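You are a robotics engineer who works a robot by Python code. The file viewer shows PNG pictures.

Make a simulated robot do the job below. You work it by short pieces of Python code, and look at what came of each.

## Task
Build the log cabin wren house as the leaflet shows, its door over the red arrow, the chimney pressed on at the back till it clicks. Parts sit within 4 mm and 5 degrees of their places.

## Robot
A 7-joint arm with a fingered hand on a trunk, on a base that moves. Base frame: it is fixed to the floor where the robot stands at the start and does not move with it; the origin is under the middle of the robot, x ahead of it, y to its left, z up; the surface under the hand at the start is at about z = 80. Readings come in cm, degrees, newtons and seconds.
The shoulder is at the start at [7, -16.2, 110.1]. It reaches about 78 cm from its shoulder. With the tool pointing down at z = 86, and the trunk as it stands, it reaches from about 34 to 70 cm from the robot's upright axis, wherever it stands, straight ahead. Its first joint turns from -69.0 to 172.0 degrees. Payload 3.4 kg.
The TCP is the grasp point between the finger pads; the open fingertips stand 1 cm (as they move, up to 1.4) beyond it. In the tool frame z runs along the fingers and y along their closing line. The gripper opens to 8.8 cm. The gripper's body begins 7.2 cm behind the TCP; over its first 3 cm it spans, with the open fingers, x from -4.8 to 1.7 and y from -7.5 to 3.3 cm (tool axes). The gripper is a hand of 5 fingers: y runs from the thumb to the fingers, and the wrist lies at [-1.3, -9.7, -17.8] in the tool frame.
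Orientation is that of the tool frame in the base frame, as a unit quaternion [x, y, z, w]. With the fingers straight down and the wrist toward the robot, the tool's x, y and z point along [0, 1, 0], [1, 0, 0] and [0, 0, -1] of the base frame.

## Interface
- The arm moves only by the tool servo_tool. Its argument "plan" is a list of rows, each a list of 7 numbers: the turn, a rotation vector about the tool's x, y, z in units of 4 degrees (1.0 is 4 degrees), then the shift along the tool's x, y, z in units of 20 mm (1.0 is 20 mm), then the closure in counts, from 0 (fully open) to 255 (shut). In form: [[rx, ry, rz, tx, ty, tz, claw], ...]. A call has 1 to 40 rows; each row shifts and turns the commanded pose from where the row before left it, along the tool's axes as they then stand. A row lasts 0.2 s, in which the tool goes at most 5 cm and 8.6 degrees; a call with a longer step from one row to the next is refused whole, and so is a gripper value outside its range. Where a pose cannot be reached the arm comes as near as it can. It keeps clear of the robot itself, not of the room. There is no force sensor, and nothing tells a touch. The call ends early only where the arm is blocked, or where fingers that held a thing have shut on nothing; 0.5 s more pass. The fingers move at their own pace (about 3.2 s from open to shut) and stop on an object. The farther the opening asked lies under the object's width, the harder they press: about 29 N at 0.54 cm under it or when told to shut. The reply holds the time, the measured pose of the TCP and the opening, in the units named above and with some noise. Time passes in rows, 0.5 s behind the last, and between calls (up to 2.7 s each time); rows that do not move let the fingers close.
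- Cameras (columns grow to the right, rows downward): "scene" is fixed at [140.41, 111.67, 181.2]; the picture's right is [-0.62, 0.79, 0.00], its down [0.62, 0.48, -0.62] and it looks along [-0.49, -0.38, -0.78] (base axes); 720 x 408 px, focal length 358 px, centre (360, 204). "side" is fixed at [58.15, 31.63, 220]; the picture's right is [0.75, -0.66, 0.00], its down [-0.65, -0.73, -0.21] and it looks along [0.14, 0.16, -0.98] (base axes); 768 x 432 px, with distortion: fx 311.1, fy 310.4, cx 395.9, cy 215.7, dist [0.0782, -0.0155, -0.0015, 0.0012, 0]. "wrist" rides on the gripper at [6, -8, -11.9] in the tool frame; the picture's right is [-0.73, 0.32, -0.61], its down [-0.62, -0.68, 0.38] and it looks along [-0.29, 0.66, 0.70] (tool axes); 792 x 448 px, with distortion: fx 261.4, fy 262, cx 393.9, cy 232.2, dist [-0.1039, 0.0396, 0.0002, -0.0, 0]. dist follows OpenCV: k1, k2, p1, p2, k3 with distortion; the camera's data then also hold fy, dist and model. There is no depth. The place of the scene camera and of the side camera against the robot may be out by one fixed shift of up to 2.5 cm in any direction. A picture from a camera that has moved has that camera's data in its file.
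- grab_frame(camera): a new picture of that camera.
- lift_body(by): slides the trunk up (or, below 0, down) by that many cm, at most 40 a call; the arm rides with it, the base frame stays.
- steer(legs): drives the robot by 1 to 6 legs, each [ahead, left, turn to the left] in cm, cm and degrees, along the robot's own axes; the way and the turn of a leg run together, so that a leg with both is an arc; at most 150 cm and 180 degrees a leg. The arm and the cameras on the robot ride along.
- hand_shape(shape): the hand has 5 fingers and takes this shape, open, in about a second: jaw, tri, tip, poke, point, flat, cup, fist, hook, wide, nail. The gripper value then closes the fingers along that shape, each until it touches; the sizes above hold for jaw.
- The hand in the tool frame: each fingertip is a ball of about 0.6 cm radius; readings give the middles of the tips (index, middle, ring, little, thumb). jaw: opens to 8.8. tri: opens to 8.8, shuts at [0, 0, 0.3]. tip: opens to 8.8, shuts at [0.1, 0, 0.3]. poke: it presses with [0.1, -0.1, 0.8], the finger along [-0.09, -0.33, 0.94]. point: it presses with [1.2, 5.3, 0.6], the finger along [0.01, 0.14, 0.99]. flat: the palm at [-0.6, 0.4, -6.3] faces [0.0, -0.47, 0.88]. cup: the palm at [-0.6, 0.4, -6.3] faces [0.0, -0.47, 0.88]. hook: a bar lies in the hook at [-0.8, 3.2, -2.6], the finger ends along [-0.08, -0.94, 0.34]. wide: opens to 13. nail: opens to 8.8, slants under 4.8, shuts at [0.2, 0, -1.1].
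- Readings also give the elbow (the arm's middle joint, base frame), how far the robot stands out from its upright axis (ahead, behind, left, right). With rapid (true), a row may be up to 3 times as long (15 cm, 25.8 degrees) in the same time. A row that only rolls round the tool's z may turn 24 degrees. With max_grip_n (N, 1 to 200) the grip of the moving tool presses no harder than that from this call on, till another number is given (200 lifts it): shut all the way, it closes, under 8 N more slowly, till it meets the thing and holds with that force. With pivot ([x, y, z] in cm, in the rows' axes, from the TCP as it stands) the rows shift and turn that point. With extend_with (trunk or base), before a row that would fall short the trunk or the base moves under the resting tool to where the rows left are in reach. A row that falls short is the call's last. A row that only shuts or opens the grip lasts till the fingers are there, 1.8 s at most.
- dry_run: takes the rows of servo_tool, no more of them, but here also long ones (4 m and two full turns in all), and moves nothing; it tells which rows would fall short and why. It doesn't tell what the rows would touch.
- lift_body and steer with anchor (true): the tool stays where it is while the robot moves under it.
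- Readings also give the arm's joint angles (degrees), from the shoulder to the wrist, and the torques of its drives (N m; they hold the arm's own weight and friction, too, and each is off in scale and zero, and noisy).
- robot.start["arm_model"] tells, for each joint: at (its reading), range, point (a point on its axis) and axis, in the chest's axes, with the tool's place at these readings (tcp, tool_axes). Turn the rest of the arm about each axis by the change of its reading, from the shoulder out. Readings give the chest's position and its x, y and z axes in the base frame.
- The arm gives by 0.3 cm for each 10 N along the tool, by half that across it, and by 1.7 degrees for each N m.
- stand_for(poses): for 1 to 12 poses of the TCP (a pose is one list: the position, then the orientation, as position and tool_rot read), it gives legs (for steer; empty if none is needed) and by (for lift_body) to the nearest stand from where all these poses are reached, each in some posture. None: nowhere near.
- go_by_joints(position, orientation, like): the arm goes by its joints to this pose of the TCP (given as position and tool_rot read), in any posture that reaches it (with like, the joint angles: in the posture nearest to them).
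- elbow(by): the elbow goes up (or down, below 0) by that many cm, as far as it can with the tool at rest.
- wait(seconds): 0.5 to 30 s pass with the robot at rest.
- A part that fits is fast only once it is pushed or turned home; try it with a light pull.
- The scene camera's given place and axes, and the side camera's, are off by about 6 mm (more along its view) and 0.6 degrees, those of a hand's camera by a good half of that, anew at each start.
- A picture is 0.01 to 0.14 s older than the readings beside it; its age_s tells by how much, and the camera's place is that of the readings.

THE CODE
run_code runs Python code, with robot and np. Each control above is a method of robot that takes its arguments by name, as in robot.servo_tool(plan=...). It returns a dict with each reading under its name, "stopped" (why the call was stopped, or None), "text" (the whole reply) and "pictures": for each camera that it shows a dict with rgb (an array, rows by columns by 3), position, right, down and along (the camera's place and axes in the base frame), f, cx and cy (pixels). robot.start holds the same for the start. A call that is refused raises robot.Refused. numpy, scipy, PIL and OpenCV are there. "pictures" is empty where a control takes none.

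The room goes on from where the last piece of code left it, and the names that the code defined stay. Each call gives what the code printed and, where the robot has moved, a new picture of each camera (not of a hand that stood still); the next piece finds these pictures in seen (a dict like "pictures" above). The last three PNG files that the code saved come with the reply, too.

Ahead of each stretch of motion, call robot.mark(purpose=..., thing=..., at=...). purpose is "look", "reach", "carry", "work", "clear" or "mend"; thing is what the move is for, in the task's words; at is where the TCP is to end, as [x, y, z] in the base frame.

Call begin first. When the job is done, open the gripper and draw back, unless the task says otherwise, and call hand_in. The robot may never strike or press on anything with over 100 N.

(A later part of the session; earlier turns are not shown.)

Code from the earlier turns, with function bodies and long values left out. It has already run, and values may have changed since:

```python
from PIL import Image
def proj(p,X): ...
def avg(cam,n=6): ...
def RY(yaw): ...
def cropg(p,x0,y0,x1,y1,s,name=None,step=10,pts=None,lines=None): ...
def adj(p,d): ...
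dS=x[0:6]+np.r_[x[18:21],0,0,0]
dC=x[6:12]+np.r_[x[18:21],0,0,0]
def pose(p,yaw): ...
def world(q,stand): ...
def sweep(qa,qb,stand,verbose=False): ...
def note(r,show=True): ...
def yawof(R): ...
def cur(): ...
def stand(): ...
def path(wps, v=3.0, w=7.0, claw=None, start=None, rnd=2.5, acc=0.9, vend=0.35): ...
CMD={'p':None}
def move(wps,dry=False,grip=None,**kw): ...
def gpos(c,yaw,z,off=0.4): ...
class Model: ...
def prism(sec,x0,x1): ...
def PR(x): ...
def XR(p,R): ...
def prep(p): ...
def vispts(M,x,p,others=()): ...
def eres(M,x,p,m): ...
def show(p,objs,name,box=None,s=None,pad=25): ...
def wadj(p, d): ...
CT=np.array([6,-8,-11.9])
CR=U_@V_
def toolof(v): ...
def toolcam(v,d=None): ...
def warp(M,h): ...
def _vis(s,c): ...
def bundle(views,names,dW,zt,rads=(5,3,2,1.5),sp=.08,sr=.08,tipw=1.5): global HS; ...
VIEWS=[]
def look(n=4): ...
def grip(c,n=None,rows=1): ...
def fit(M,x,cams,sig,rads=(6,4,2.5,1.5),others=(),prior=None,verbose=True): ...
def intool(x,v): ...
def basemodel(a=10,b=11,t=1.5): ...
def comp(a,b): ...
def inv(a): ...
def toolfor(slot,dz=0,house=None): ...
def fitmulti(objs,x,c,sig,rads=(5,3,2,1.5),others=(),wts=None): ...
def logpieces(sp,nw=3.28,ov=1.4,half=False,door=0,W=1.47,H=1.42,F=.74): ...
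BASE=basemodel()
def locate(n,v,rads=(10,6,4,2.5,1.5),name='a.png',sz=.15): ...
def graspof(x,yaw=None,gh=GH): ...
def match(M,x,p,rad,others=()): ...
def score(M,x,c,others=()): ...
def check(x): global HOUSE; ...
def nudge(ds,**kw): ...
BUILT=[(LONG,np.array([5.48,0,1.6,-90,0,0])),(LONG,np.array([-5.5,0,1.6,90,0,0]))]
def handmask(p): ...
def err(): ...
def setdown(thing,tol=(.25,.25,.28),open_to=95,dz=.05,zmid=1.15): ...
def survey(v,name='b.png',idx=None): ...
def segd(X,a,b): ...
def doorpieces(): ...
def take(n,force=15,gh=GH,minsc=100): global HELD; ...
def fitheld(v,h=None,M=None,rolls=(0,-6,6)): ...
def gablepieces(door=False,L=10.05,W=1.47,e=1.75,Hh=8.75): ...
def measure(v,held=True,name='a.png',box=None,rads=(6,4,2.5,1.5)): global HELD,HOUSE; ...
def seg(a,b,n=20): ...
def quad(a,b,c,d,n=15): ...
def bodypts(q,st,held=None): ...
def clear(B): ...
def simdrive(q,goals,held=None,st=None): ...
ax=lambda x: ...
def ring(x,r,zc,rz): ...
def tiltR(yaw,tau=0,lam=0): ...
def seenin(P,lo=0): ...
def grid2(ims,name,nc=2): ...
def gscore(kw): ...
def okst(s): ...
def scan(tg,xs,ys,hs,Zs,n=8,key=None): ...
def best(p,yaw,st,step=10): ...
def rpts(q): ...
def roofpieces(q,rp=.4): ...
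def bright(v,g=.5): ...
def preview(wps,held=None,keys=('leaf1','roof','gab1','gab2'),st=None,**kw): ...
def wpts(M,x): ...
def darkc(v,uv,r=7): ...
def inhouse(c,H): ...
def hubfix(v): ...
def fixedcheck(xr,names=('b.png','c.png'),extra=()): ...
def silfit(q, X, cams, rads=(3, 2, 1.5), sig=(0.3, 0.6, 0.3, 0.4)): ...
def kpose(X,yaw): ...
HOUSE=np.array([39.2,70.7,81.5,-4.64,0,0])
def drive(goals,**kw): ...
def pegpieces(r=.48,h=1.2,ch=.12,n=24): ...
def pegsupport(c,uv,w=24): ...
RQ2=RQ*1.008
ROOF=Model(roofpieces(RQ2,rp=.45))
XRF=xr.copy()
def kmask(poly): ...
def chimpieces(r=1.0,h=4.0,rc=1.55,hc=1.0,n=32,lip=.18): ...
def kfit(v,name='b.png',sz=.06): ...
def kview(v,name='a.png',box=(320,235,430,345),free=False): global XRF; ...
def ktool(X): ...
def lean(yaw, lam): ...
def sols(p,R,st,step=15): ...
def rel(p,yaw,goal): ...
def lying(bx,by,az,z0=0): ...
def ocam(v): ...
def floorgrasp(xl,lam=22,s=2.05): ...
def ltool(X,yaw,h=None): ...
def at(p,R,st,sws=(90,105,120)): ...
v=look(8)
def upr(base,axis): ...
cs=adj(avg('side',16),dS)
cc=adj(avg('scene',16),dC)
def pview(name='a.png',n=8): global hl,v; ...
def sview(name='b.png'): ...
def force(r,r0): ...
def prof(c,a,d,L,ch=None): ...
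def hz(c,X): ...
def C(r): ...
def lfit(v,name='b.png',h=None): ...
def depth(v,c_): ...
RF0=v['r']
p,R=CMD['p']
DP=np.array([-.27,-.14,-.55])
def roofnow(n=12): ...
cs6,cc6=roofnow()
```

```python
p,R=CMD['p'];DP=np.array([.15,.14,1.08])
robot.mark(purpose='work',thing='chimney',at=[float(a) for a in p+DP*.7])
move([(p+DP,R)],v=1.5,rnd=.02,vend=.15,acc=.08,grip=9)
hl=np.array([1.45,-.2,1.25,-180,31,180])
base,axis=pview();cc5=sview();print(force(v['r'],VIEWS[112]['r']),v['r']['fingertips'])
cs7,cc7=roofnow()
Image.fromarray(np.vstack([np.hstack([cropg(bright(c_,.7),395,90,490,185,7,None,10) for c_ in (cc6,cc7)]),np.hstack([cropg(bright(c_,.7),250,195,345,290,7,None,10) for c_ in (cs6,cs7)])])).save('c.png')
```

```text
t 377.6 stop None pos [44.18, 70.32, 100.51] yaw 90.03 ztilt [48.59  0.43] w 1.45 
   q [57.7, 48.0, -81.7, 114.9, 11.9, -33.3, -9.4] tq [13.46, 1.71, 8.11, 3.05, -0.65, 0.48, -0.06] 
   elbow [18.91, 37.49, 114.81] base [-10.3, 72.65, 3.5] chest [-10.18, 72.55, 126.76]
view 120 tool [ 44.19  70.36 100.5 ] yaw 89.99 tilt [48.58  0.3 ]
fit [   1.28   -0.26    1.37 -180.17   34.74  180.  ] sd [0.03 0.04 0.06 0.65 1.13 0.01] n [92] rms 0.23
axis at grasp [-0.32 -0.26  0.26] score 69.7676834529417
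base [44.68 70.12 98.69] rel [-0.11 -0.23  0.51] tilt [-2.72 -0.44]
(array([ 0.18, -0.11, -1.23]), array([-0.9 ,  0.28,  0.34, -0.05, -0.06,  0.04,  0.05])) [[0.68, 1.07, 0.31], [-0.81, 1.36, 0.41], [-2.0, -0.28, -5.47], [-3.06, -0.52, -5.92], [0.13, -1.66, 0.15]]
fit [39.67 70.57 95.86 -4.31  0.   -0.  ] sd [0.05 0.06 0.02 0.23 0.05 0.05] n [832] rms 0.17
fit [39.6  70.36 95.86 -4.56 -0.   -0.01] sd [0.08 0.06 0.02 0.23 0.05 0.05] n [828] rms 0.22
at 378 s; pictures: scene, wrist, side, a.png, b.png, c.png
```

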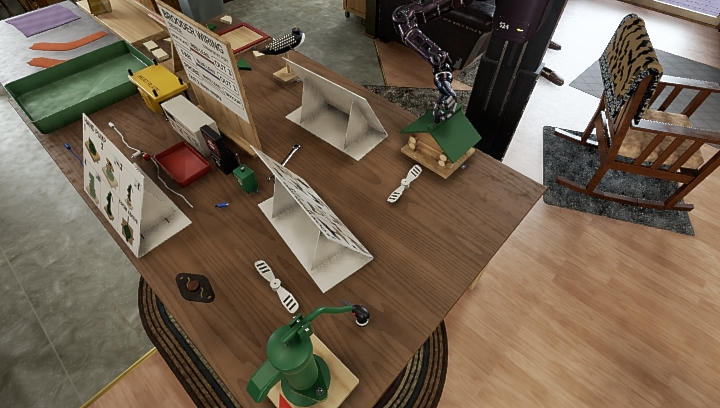

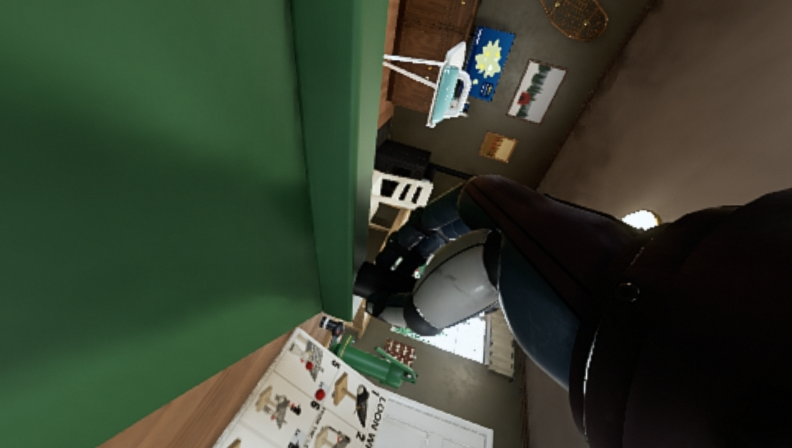

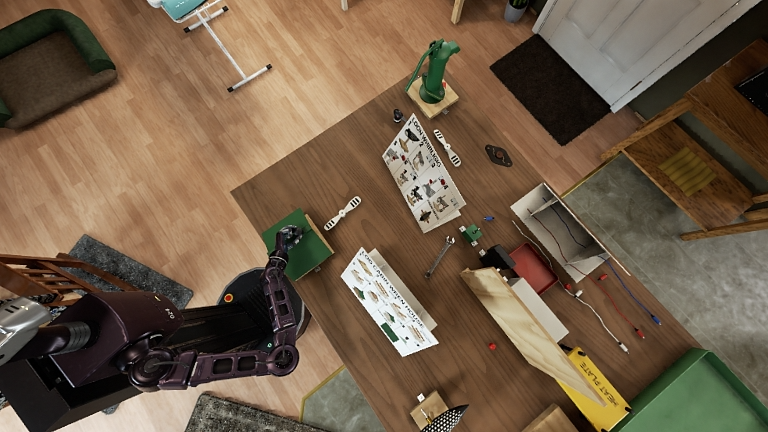

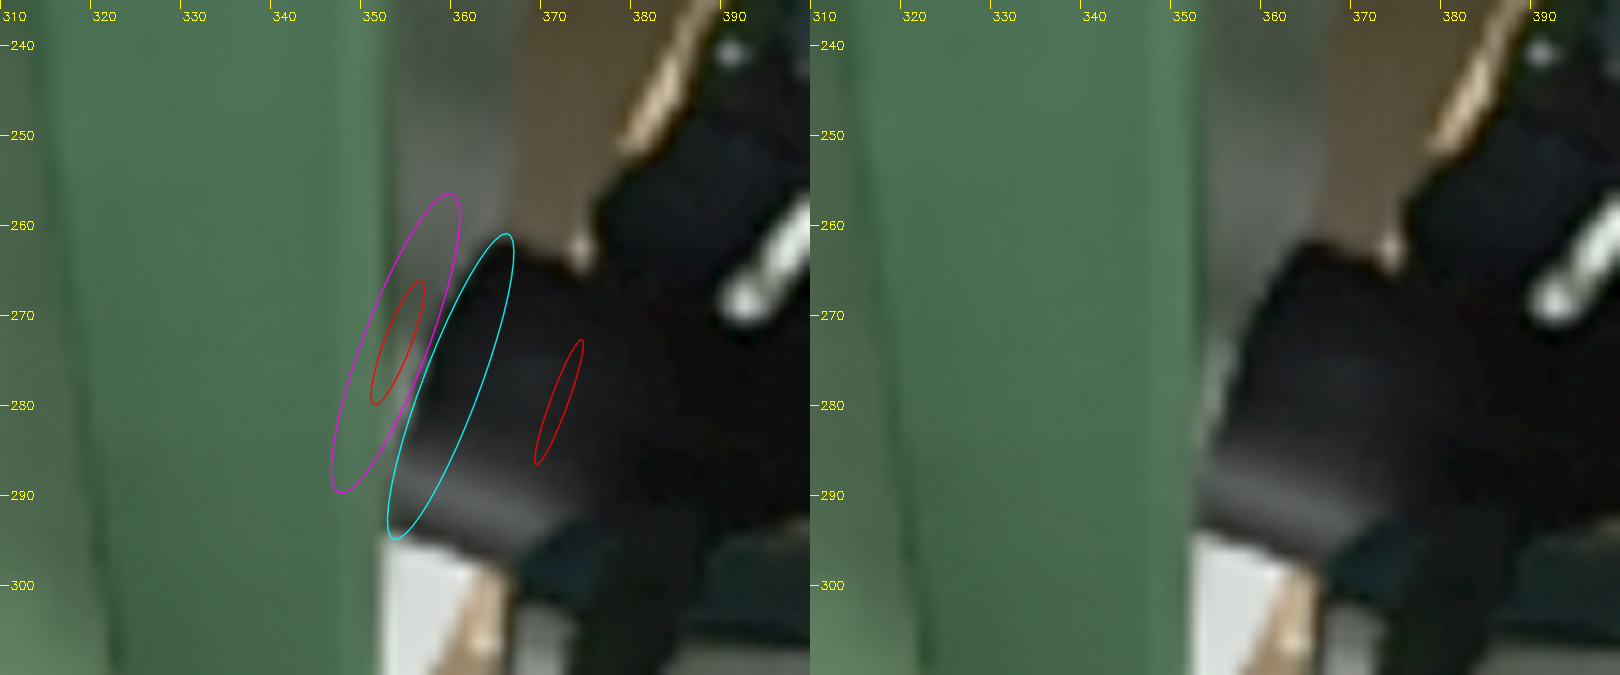

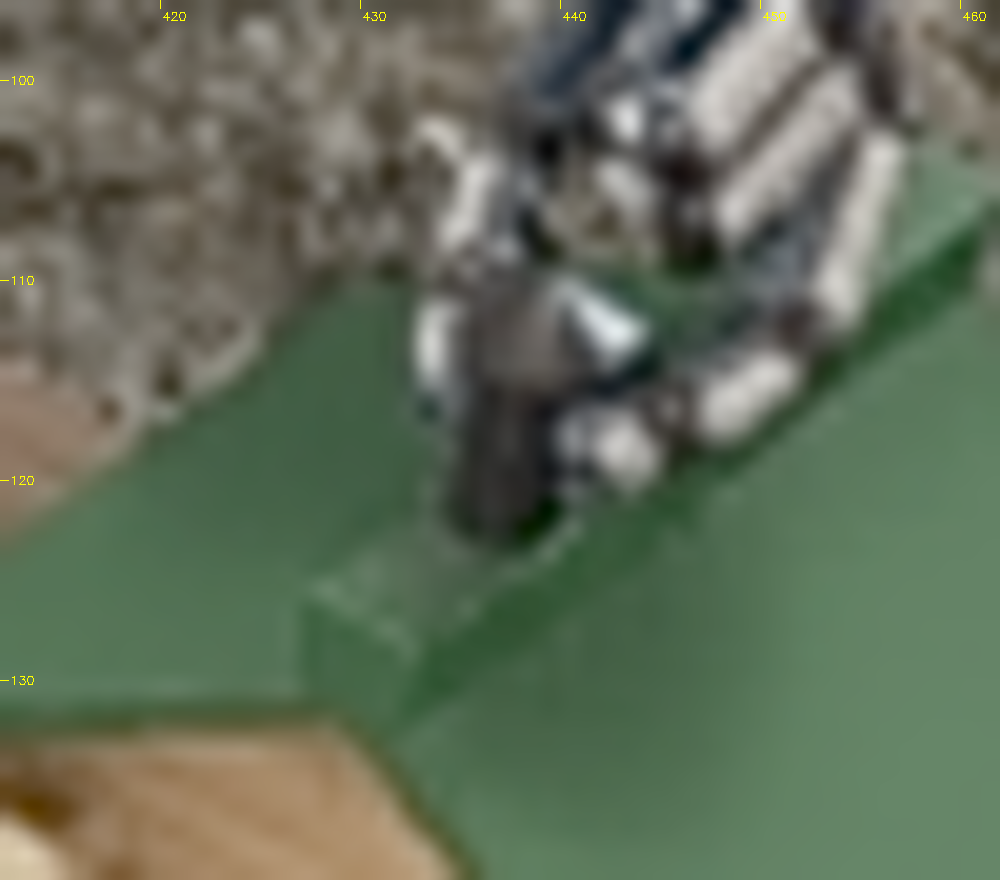

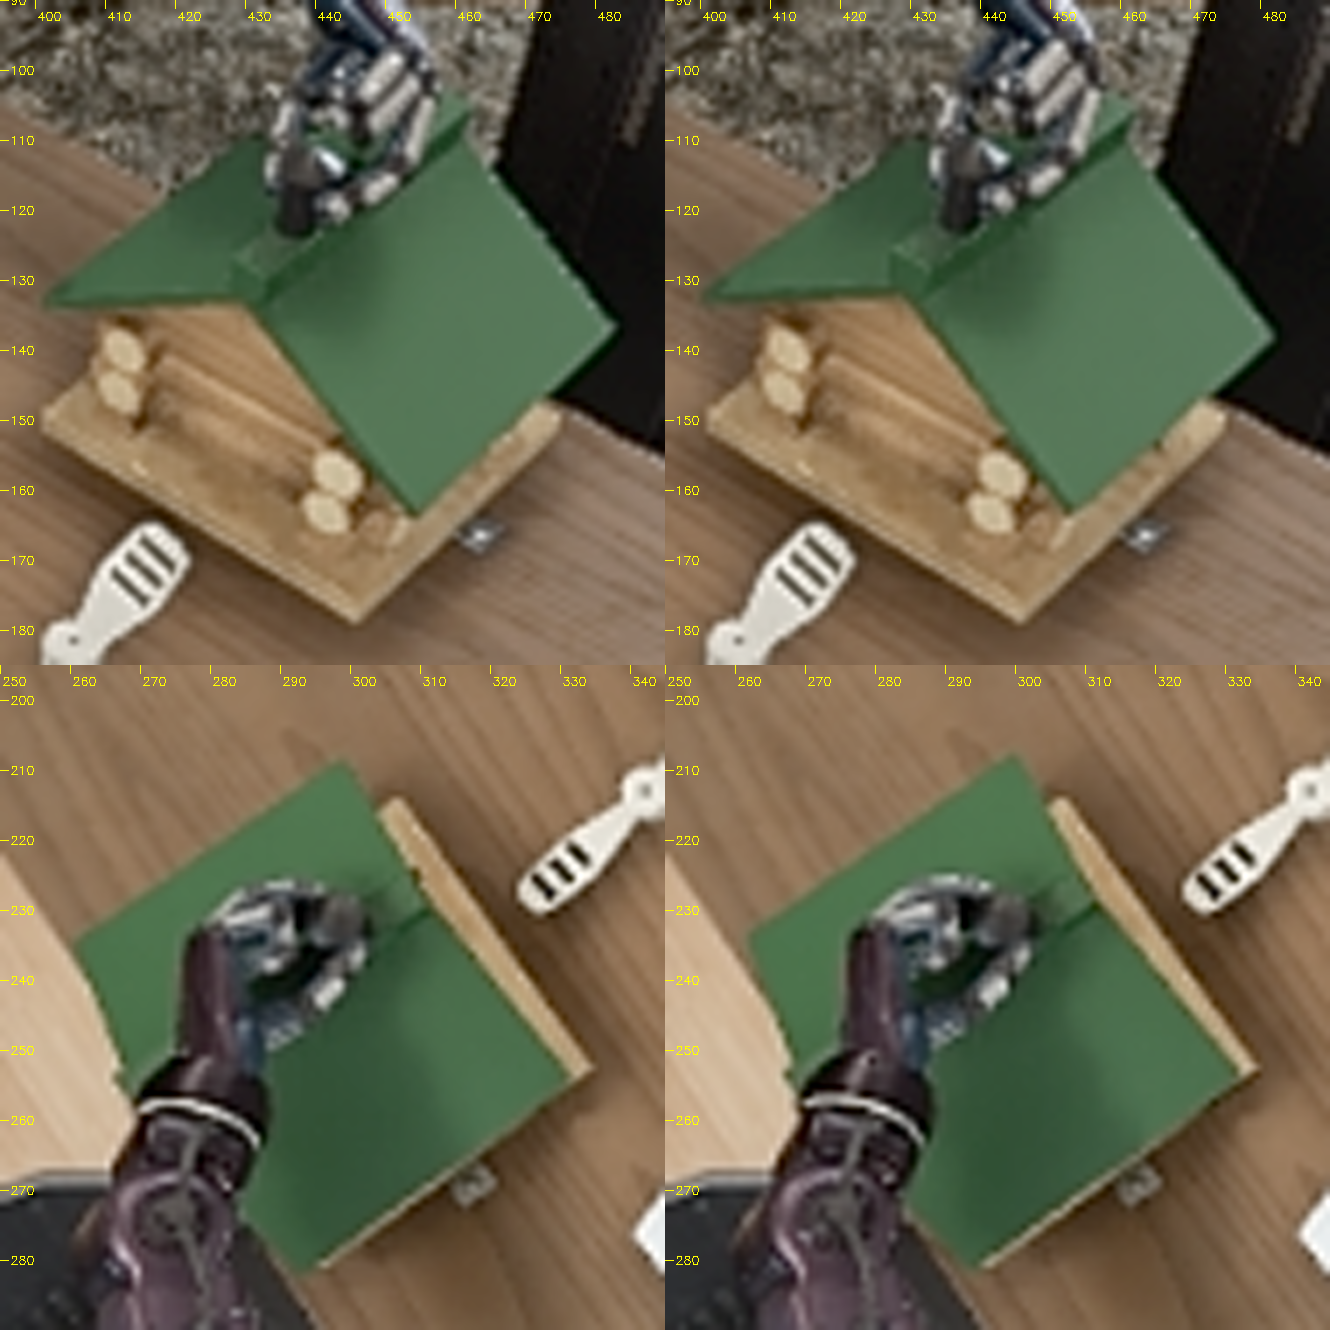

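```python
def roof6(c1,c2):
    x=fit(ROOF,np.r_[39.4,70.6,95.8,-4.2,0,0],[c1,c2],[1,1,1,2,3,3],rads=(3,2,1.5,1.5));pf=PR(comp(x,[5.48,0,RQ2[5],0,0,0]))[0];print('   peg foot',pf);return x,pf
X0,P0=roof6(cs,cc);X6,P6=roof6(cs6,cc6);X7,P7=roof6(cs7,cc7)
print(P7-P0,P7-P6)
for c1,c2,x in ((cs,cc,X0),(cs7,cc7,X7)):
    for c_ in (c1,c2):
        H=fitmulti([(BASE,np.zeros(6))]+BUILT[:10],HOUSE,c_,[.5,.5,.02,.1,.05,.05],others=[(ROOF,x)],rads=(3,2,1.5));print(comp(inv(H),x))
print([np.round(o,2) for M,o in BUILT])
```

```text
fit [39.42 70.63 95.77 -4.49  1.48 -0.66] sd [0.05 0.04 0.07 0.26 0.38 0.32] n [850, 818] rms 0.19
   peg foot [44.94 70.23 98.12]
fit [39.43 70.53 95.75 -4.39  1.52 -0.22] sd [0.05 0.04 0.07 0.26 0.37 0.32] n [850, 827] rms 0.19
   peg foot [44.96 70.12 98.1 ]
fit [39.71 70.53 96.03 -4.97 -0.21 -0.6 ] sd [0.05 0.04 0.07 0.26 0.37 0.32] n [819, 822] rms 0.19
   peg foot [45.17 70.08 98.54]
[ 0.22 -0.14  0.42] [ 0.21 -0.04  0.44]
house [39.14 70.7  81.5  -4.63  0.   -0.  ] sd [0.07 0.11 0.02 0.1  0.05 0.05] n [366, 0, 0, 0, 0, 0, 0, 0, 0, 0, 0] rms 0.12
[ 0.28 -0.05 14.27  0.15  1.48 -0.66]
house [39.11 70.6  81.5  -4.64  0.01 -0.  ] sd [0.07 0.06 0.02 0.1  0.05 0.05] n [500, 94, 25, 70, 63, 0, 78, 60, 84, 0, 66] rms 0.22
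[ 0.3   0.06 14.27  0.15  1.48 -0.66]
house [39.14 70.77 81.5  -4.64  0.   -0.  ] sd [0.08 0.11 0.02 0.1  0.05 0.05] n [349, 0, 0, 0, 0, 0, 0, 0, 0, 0, 0] rms 0.13
[ 0.6  -0.19 14.53 -0.33 -0.21 -0.6 ]
house [39.11 70.58 81.5  -4.64  0.    0.  ] sd [0.07 0.06 0.02 0.1  0.05 0.05] n [496, 96, 30, 70, 65, 0, 70, 55, 81, 0, 67] rms 0.23
[ 0.61 -0.   14.53 -0.34 -0.21 -0.6 ]
[array([  5.48,   0.  ,   1.6 , -90.  ,   0.  ,   0.  ]), array([-5.5,  0. ,  1.6, 90. ,  0. ,  0. ]), array([  0.  ,   6.96,   3.15, 180.1 ,   0.  ,   0.  ]), array([  0.05,  -7.06,   3.15, 180.4 ,   0.  ,   0.  ]), array([-5.52, -0.06,  4.66, 90.35,  0.  ,  0.  ]), array([ 5.45, -0.03,  4.65, 90.11,  0.  ,  0.  ]), array([-0.05,  7.03,  6.16, -0.14,  0.  ,  0.  ]), array([  0.03,  -7.1 ,   6.19, 179.94,   0.  ,   0.  ]), array([-5.45, -0.05,  6.15, 90.23,  0.  ,  0.  ]), array([ 5.48,  0.04,  6.21, 89.95,  0.  ,  0.  ])]
at 378 s; pictures: none, as the robot has not moved
```

```python
p,R=CMD['p'];d=np.array([-.38,.1,0])
robot.mark(purpose='work',thing='chimney',at=[float(a) for a in p+d-[0,0,.55]])
move([(p+d-[0,0,.2],R),(p+d-[0,0,.58],R)],v=1.5,rnd=.05,vend=.15,acc=.04)
base,axis=pview();print(force(v['r'],VIEWS[112]['r']),v['r']['fingertips'])
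cs8,cc8=roofnow();X8,P8=roof6(cs8,cc8);print(P8-P0,X8-X0)
Image.fromarray(np.vstack([np.hstack([cropg(bright(c_,.7),395,90,490,185,7,None,10) for c_ in (cc,cc8)]),np.hstack([cropg(bright(c_,.7),250,195,345,290,7,None,10) for c_ in (cs,cs8)])])).save('c.png')
```

```text
t 379.0 stop None pos [43.84, 70.6, 100.07] yaw 90.09 ztilt [48.67  0.53] w 1.46 
   q [56.3, 47.6, -81.2, 114.9, 10.3, -33.4, -8.9] tq [9.61, 1.16, 5.78, 2.99, -0.17, 0.36, 0.11] 
   elbow [18.34, 37.34, 114.5] base [-10.29, 72.65, 3.5] chest [-10.18, 72.55, 126.77]
view 121 tool [ 43.83  70.66 100.01] yaw 90.07 tilt [48.62  0.5 ]
fit [   1.15   -0.26    1.35 -180.19   33.99  180.  ] sd [0.03 0.04 0.06 0.65 1.26 0.01] n [90] rms 0.34
axis at grasp [-0.46 -0.25  0.26] score 62.46113403127698
base [44.37 70.43 98.32] rel [-0.42  0.08  0.14] tilt [-2.05 -0.68]
(array([ 1.67, -1.23,  3.94]), array([ 0.15,  0.36,  0.2 , -0.13,  0.15,  0.04,  0.03])) [[0.72, 1.04, 0.29], [-0.81, 1.36, 0.41], [-2.0, -0.28, -5.47], [-3.06, -0.52, -5.92], [-0.15, -1.72, 0.22]]
fit [39.27 70.61 95.86 -4.19  0.   -0.  ] sd [0.05 0.05 0.02 0.23 0.05 0.05] n [843] rms 0.18
fit [39.49 70.63 95.86 -4.19  0.01 -0.  ] sd [0.08 0.05 0.02 0.23 0.05 0.05] n [800] rms 0.19
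fit [39.36 70.61 95.81 -4.25  1.43 -0.5 ] sd [0.05 0.04 0.07 0.26 0.38 0.32] n [853, 814] rms 0.19
   peg foot [44.89 70.22 98.17]
[-0.05 -0.    0.04] [-0.05 -0.02  0.04  0.24 -0.06  0.16]
at 379 s; pictures: scene, wrist, side, a.png, c.png
```

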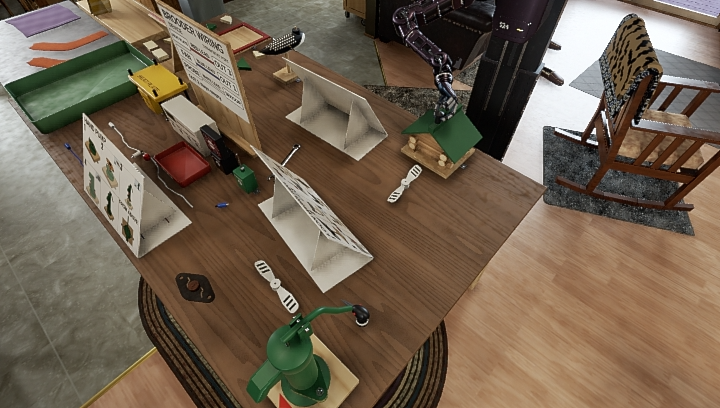

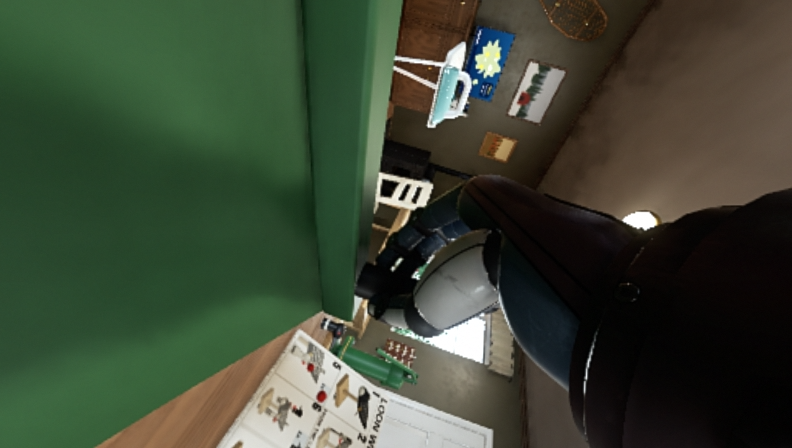

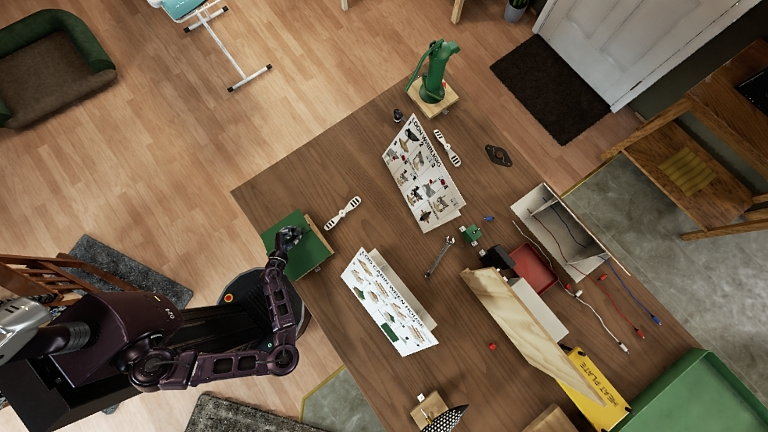

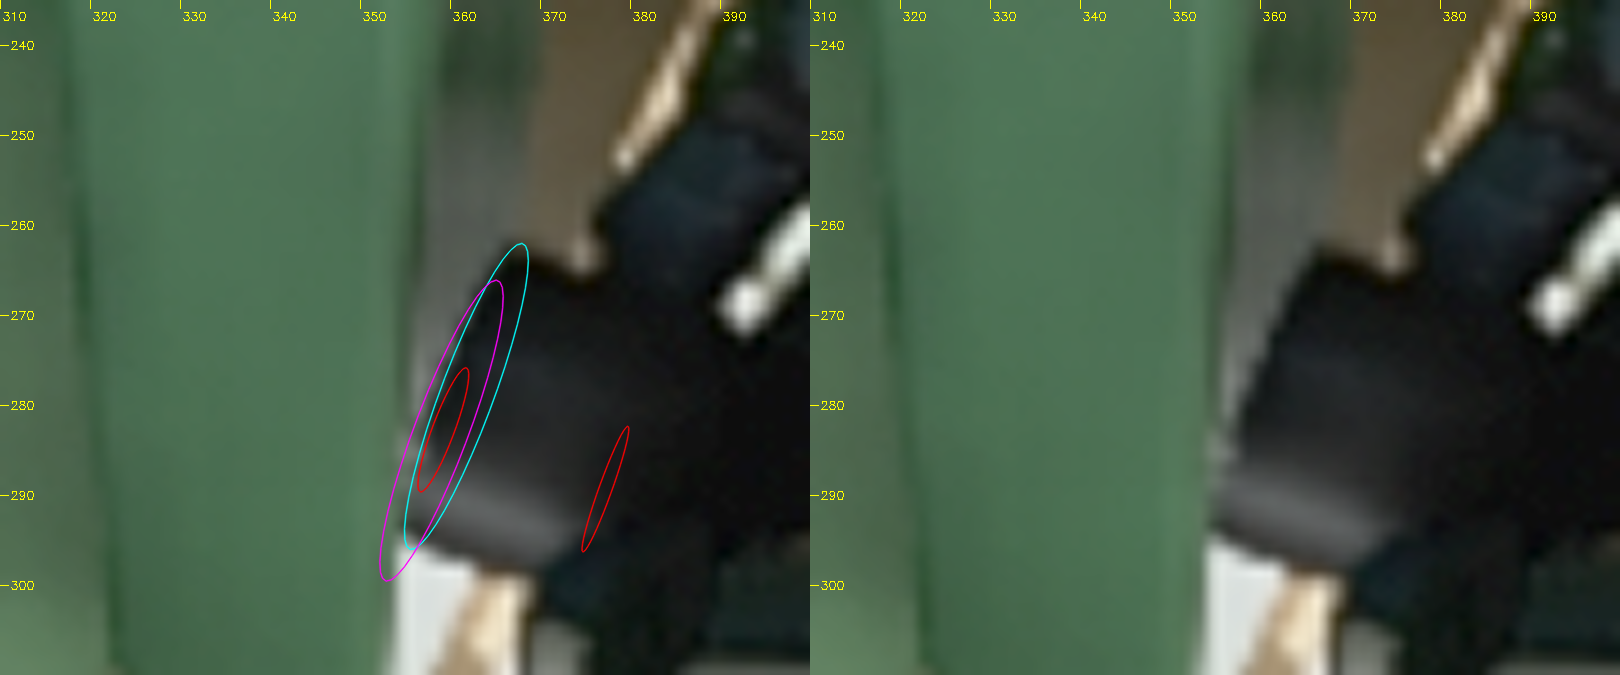

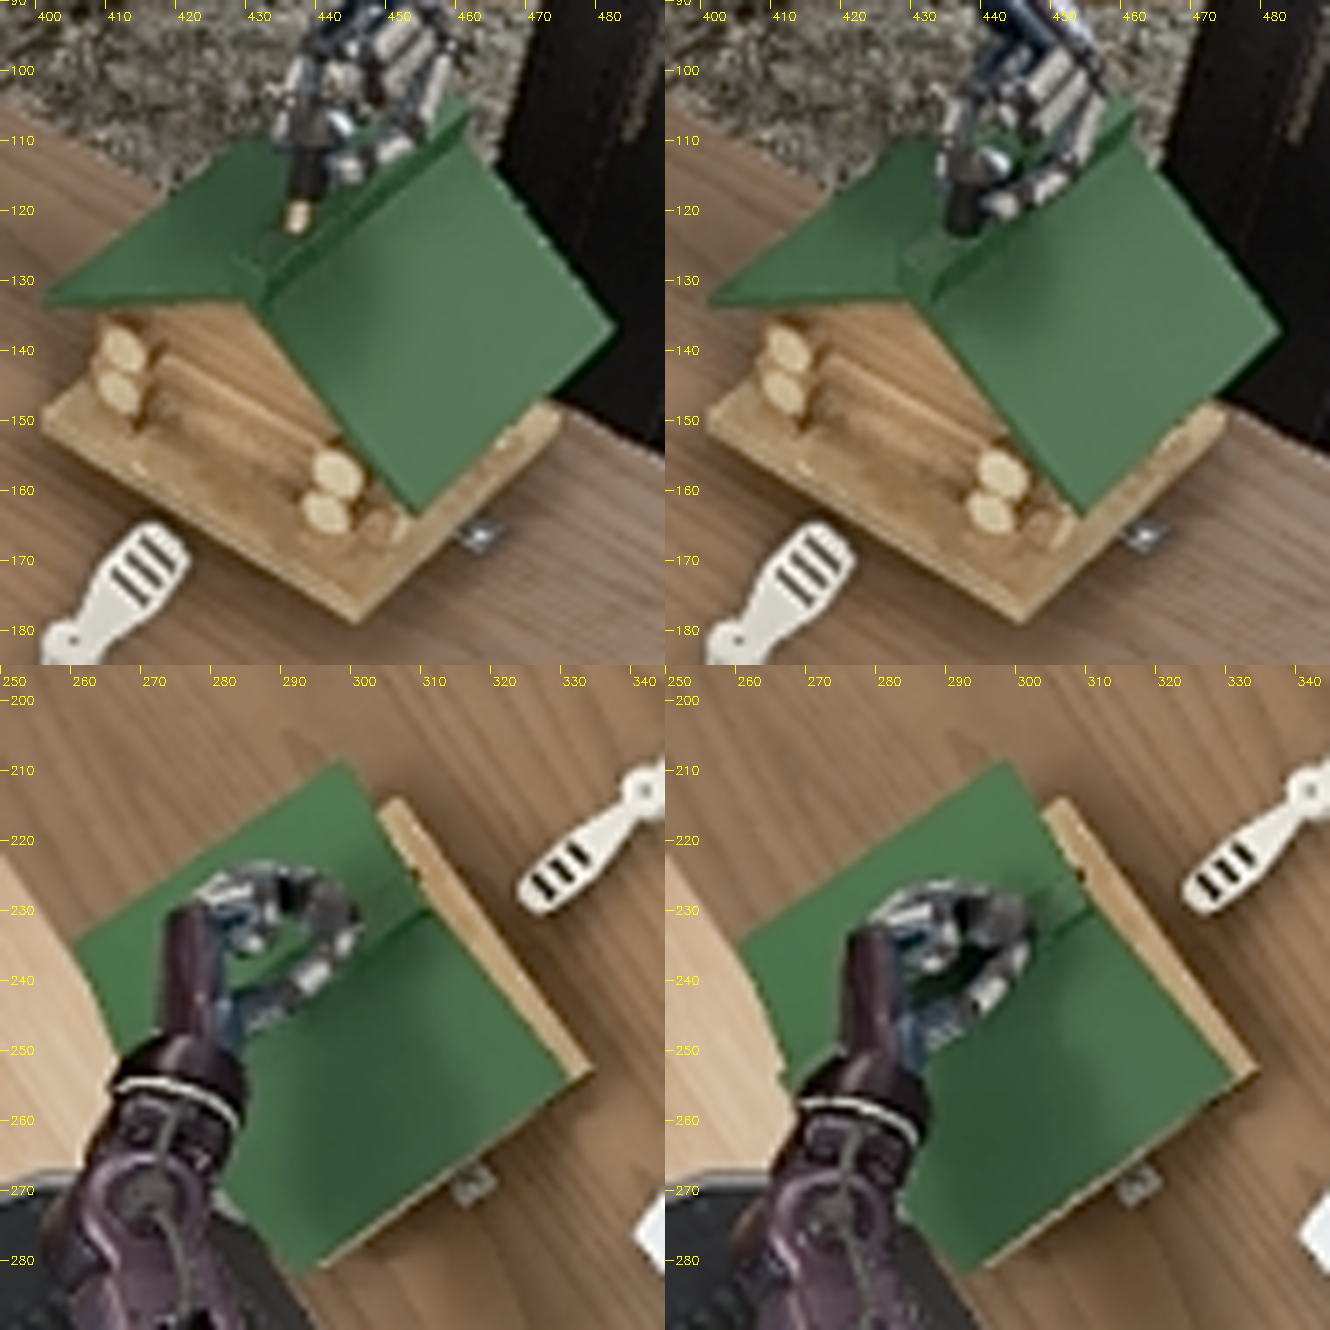

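```python
p,R=CMD['p']
W=[(p+[-3,0,3.5],R),(p+[-7,-4,8],R),(np.array([30,54,109.]),lean(98,52))]
preview(W,keys=());move(W,dry=True,v=3,claw=60)
```

```text
[ 43.  71. 101.] 90 m 28 80 [ 53.  48. -78. 116.  12. -35. -12.] []
[ 41.  70. 103.] 90 m 19 80 [ 55.  51. -76. 125.  14. -40. -12.] []
[ 38.  67. 107.] 90 m 9 80 [ 52.  59. -69. 135.  21. -44. -15.] []
[ 35.  63. 108.] 92 m 3 80 [ 36.  68. -49. 141.  37. -39. -30.] []
[ 32.  58. 109.] 95 m 3 80 [ -2.  74.  -7. 141.  64. -35. -56.] []
[ 30.  55. 109.] 98 m 4 80 [-29.  72.  23. 140.  85. -37. -76.] []
[ 30.  54. 109.] 98 m 5 80 [-33.  72.  28. 139.  88. -38. -80.] []
12 every row is in reach
fingertips at the last pose, as now bent (base frame): [[29.6, 54.9, 108.2], [30.6, 55.4, 109.3], [26.9, 53.2, 114.0], [27.2, 53.2, 115.0], [30.4, 52.3, 108.9]]
at 379 s; pictures: scene, wrist, side
```

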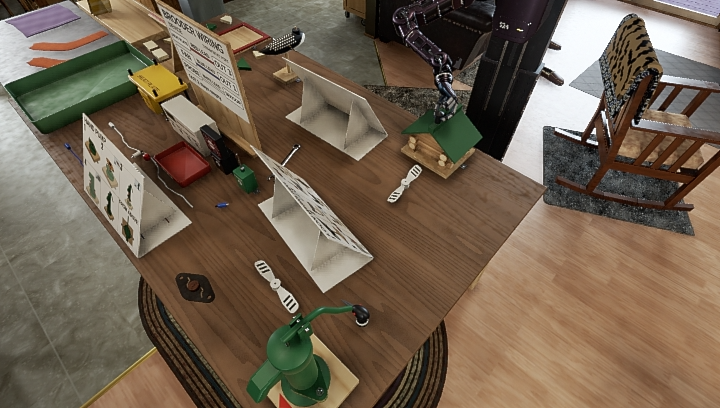

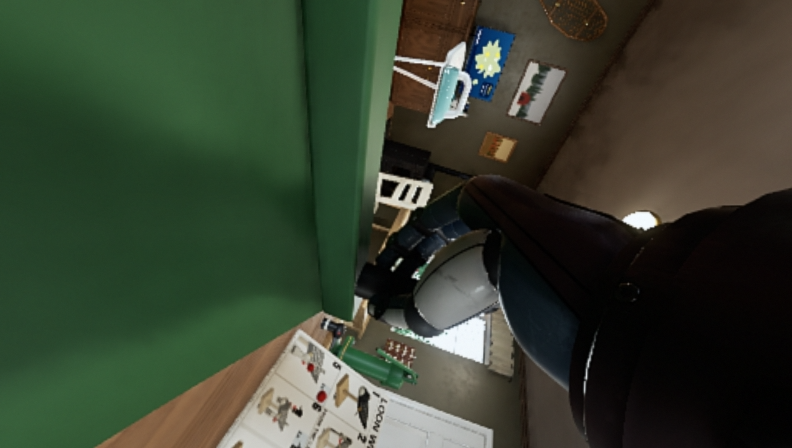

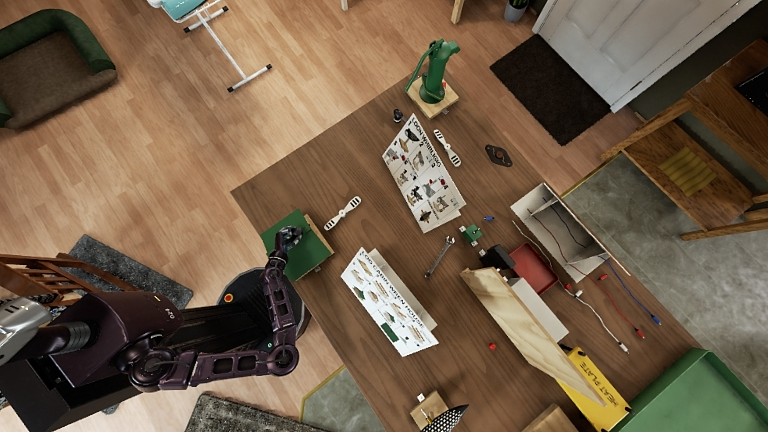

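```python
for end,yw,lm in (((35,53,107),100,48),((33,54,107),100,42),((34,52,106),95,50)):
    W=[(p+[-3,0,3],R),(p+[-6,-2,6],lean(92,55)),(np.array(end,float),lean(yw,lm))]
    print(end);preview(W,keys=())
    P_,R_=W[-1];c=dict(v);c['position']=P_+R_@CT;c['right'],c['down'],c['along']=[R_@a for a in CR]
    t,Rh=PR(HOUSE);print(c['position'],proj(c,np.array([[-10,-11,0],[-10,11,0],[10,-11,0],[-9.4,12,7],[5.5,0,21.7]])@Rh.T+t).round())
```

```text
(35, 53, 107)
[ 43.  71. 101.] 90 m 28 80 [ 53.  48. -78. 116.  12. -35. -12.] []
[ 40.  70. 103.] 90 m 18 80 [ 54.  51. -76. 126.  15. -41. -13.] []
[ 37.  67. 106.] 93 m 11 80 [ 51.  60. -66. 133.  33. -41. -25.] []
[ 36.  61. 107.] 96 m 12 80 [ 33.  69. -44. 132.  60. -36. -51.] []
[ 35.  55. 107.] 99 m 16 80 [  9.  74. -16. 128.  87. -38. -78.] []
[ 35.  53. 107.] 100 m 19 80 [ -1.  75.  -4. 125.  97. -41. -89.] []
[ 35.  53. 107.] 100 m 19 80 [ -1.  75.  -4. 125.  97. -41. -89.] []
[ 23.73  42.89 110.5 ] [[167. 108.]
 [304.  95.]
 [225. 270.]
 [345. 101.]
 [405. 235.]]
(33, 54, 107)
[ 43.  71. 101.] 90 m 28 80 [ 53.  48. -78. 116.  12. -35. -12.] []
[ 40.  70. 103.] 90 m 18 80 [ 54.  51. -76. 126.  15. -41. -12.] []
[ 37.  67. 106.] 93 m 10 80 [ 52.  60. -67. 134.  33. -42. -24.] []
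[ 35.  61. 107.] 96 m 10 80 [ 36.  69. -46. 134.  60. -39. -48.] []
[ 34.  56. 107.] 99 m 14 80 [ 13.  75. -18. 130.  86. -42. -71.] []
[ 33.  54. 107.] 100 m 16 80 [  1.  76.  -5. 128.  95. -45. -80.] []
[ 33.  54. 107.] 100 m 16 80 [  1.  76.  -5. 128.  95. -45. -80.] []
[ 22.16  43.96 111.83] [[182. 157.]
 [308. 125.]
 [243. 299.]
 [347. 127.]
 [412. 255.]]
(34, 52, 106)
[ 43.  71. 101.] 90 m 28 80 [ 53.  48. -78. 116.  12. -35. -12.] []
[ 41.  70. 103.] 90 m 19 80 [ 54.  51. -76. 125.  14. -40. -12.] []
[ 38.  67. 106.] 92 m 11 80 [ 52.  59. -68. 133.  29. -42. -21.] []
[ 36.  62. 106.] 93 m 10 80 [ 34.  68. -48. 134.  46. -37. -39.] []
[ 35.  56. 106.] 94 m 12 80 [  6.  72. -17. 132.  70. -35. -63.] []
[ 34.  53. 106.] 95 m 15 80 [-13.  72.   5. 129.  86. -36. -80.] []
[ 34.  52. 106.] 95 m 15 80 [-16.  72.   9. 129.  89. -37. -83.] []
[ 21.77  42.9  109.05] [[177. 102.]
 [309.  78.]
 [238. 258.]
 [351.  85.]
 [413. 224.]]
at 379 s; pictures: none, as the robot has not moved
```

```python
W=[(p+[-3,0,3],R),(p+[-6,-1.5,6],lean(92,55)),(np.array([33.5,54,106.5]),lean(100,42))]
robot.mark(purpose='clear',thing='chimney',at=[33.5,54,106.5])
r=grip(90)
if r['gripper_width']>4.5: move(W,v=3,claw=20,rnd=1.5)
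v=look(8)
Image.fromarray(bright(v,.75)['rgb']).resize((1584,896),Image.BICUBIC).save('a.png')
cs9,cc9=roofnow();X9,P9=roof6(cs9,cc9);print(P9-P0,X9-X0)
Image.fromarray(np.hstack([cropg(bright(cc9,.7),395,90,490,185,8,None,10),cropg(bright(cs9,.7),250,195,345,290,8,None,10)])).save('c.png')
```

```text
t 380.5 stop None pos [43.89, 70.68, 99.91] yaw 90.09 ztilt [48.67  0.53] w 5.61 
   q [56.1, 47.6, -81.2, 114.9, 10.1, -33.4, -8.8] tq [11.91, 2.34, 7.19, 2.6, -0.52, 0.34, -0.03] 
   elbow [18.31, 37.3, 114.03] base [-10.3, 72.65, 3.5] chest [-10.18, 72.57, 126.77]
   tips [[0.68, 3.37, 0.24], [-0.68, 3.47, 0.4], [-2.09, -0.54, -4.79], [-2.96, -0.67, -5.33], [-0.04, -3.5, 0.27]]
t 383.9 stop None pos [33.39, 53.89, 106.4] yaw 99.88 ztilt [38.03  6.71] w 8.03 
   q [83.2, 86.8, -96.8, 127.3, 104.2, -28.3, -84.8] tq [5.91, 0.45, 7.32, 0.81, 0.03, 0.51, 0.03] 
   elbow [4.3, 26.84, 125.8] base [-10.3, 72.65, 3.5] chest [-10.21, 72.59, 126.74]
view 122 tool [ 33.5  53.9 106.4] yaw 99.86 tilt [37.95  6.63]
fit [39.3  70.54 95.86 -4.11  0.   -0.  ] sd [0.05 0.05 0.02 0.23 0.05 0.05] n [839] rms 0.15
fit [39.51 70.64 95.86 -4.29  0.01 -0.  ] sd [0.08 0.05 0.02 0.23 0.05 0.05] n [809] rms 0.16
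fit [39.36 70.58 95.74 -4.39  1.1  -0.33] sd [0.05 0.04 0.07 0.26 0.37 0.32] n [852, 816] rms 0.17
   peg foot [44.88 70.17 98.13]
[-0.07 -0.06  0.01] [-0.05 -0.05 -0.03  0.1  -0.38  0.33]
at 384 s; pictures: scene, wrist, side, a.png, c.png
```

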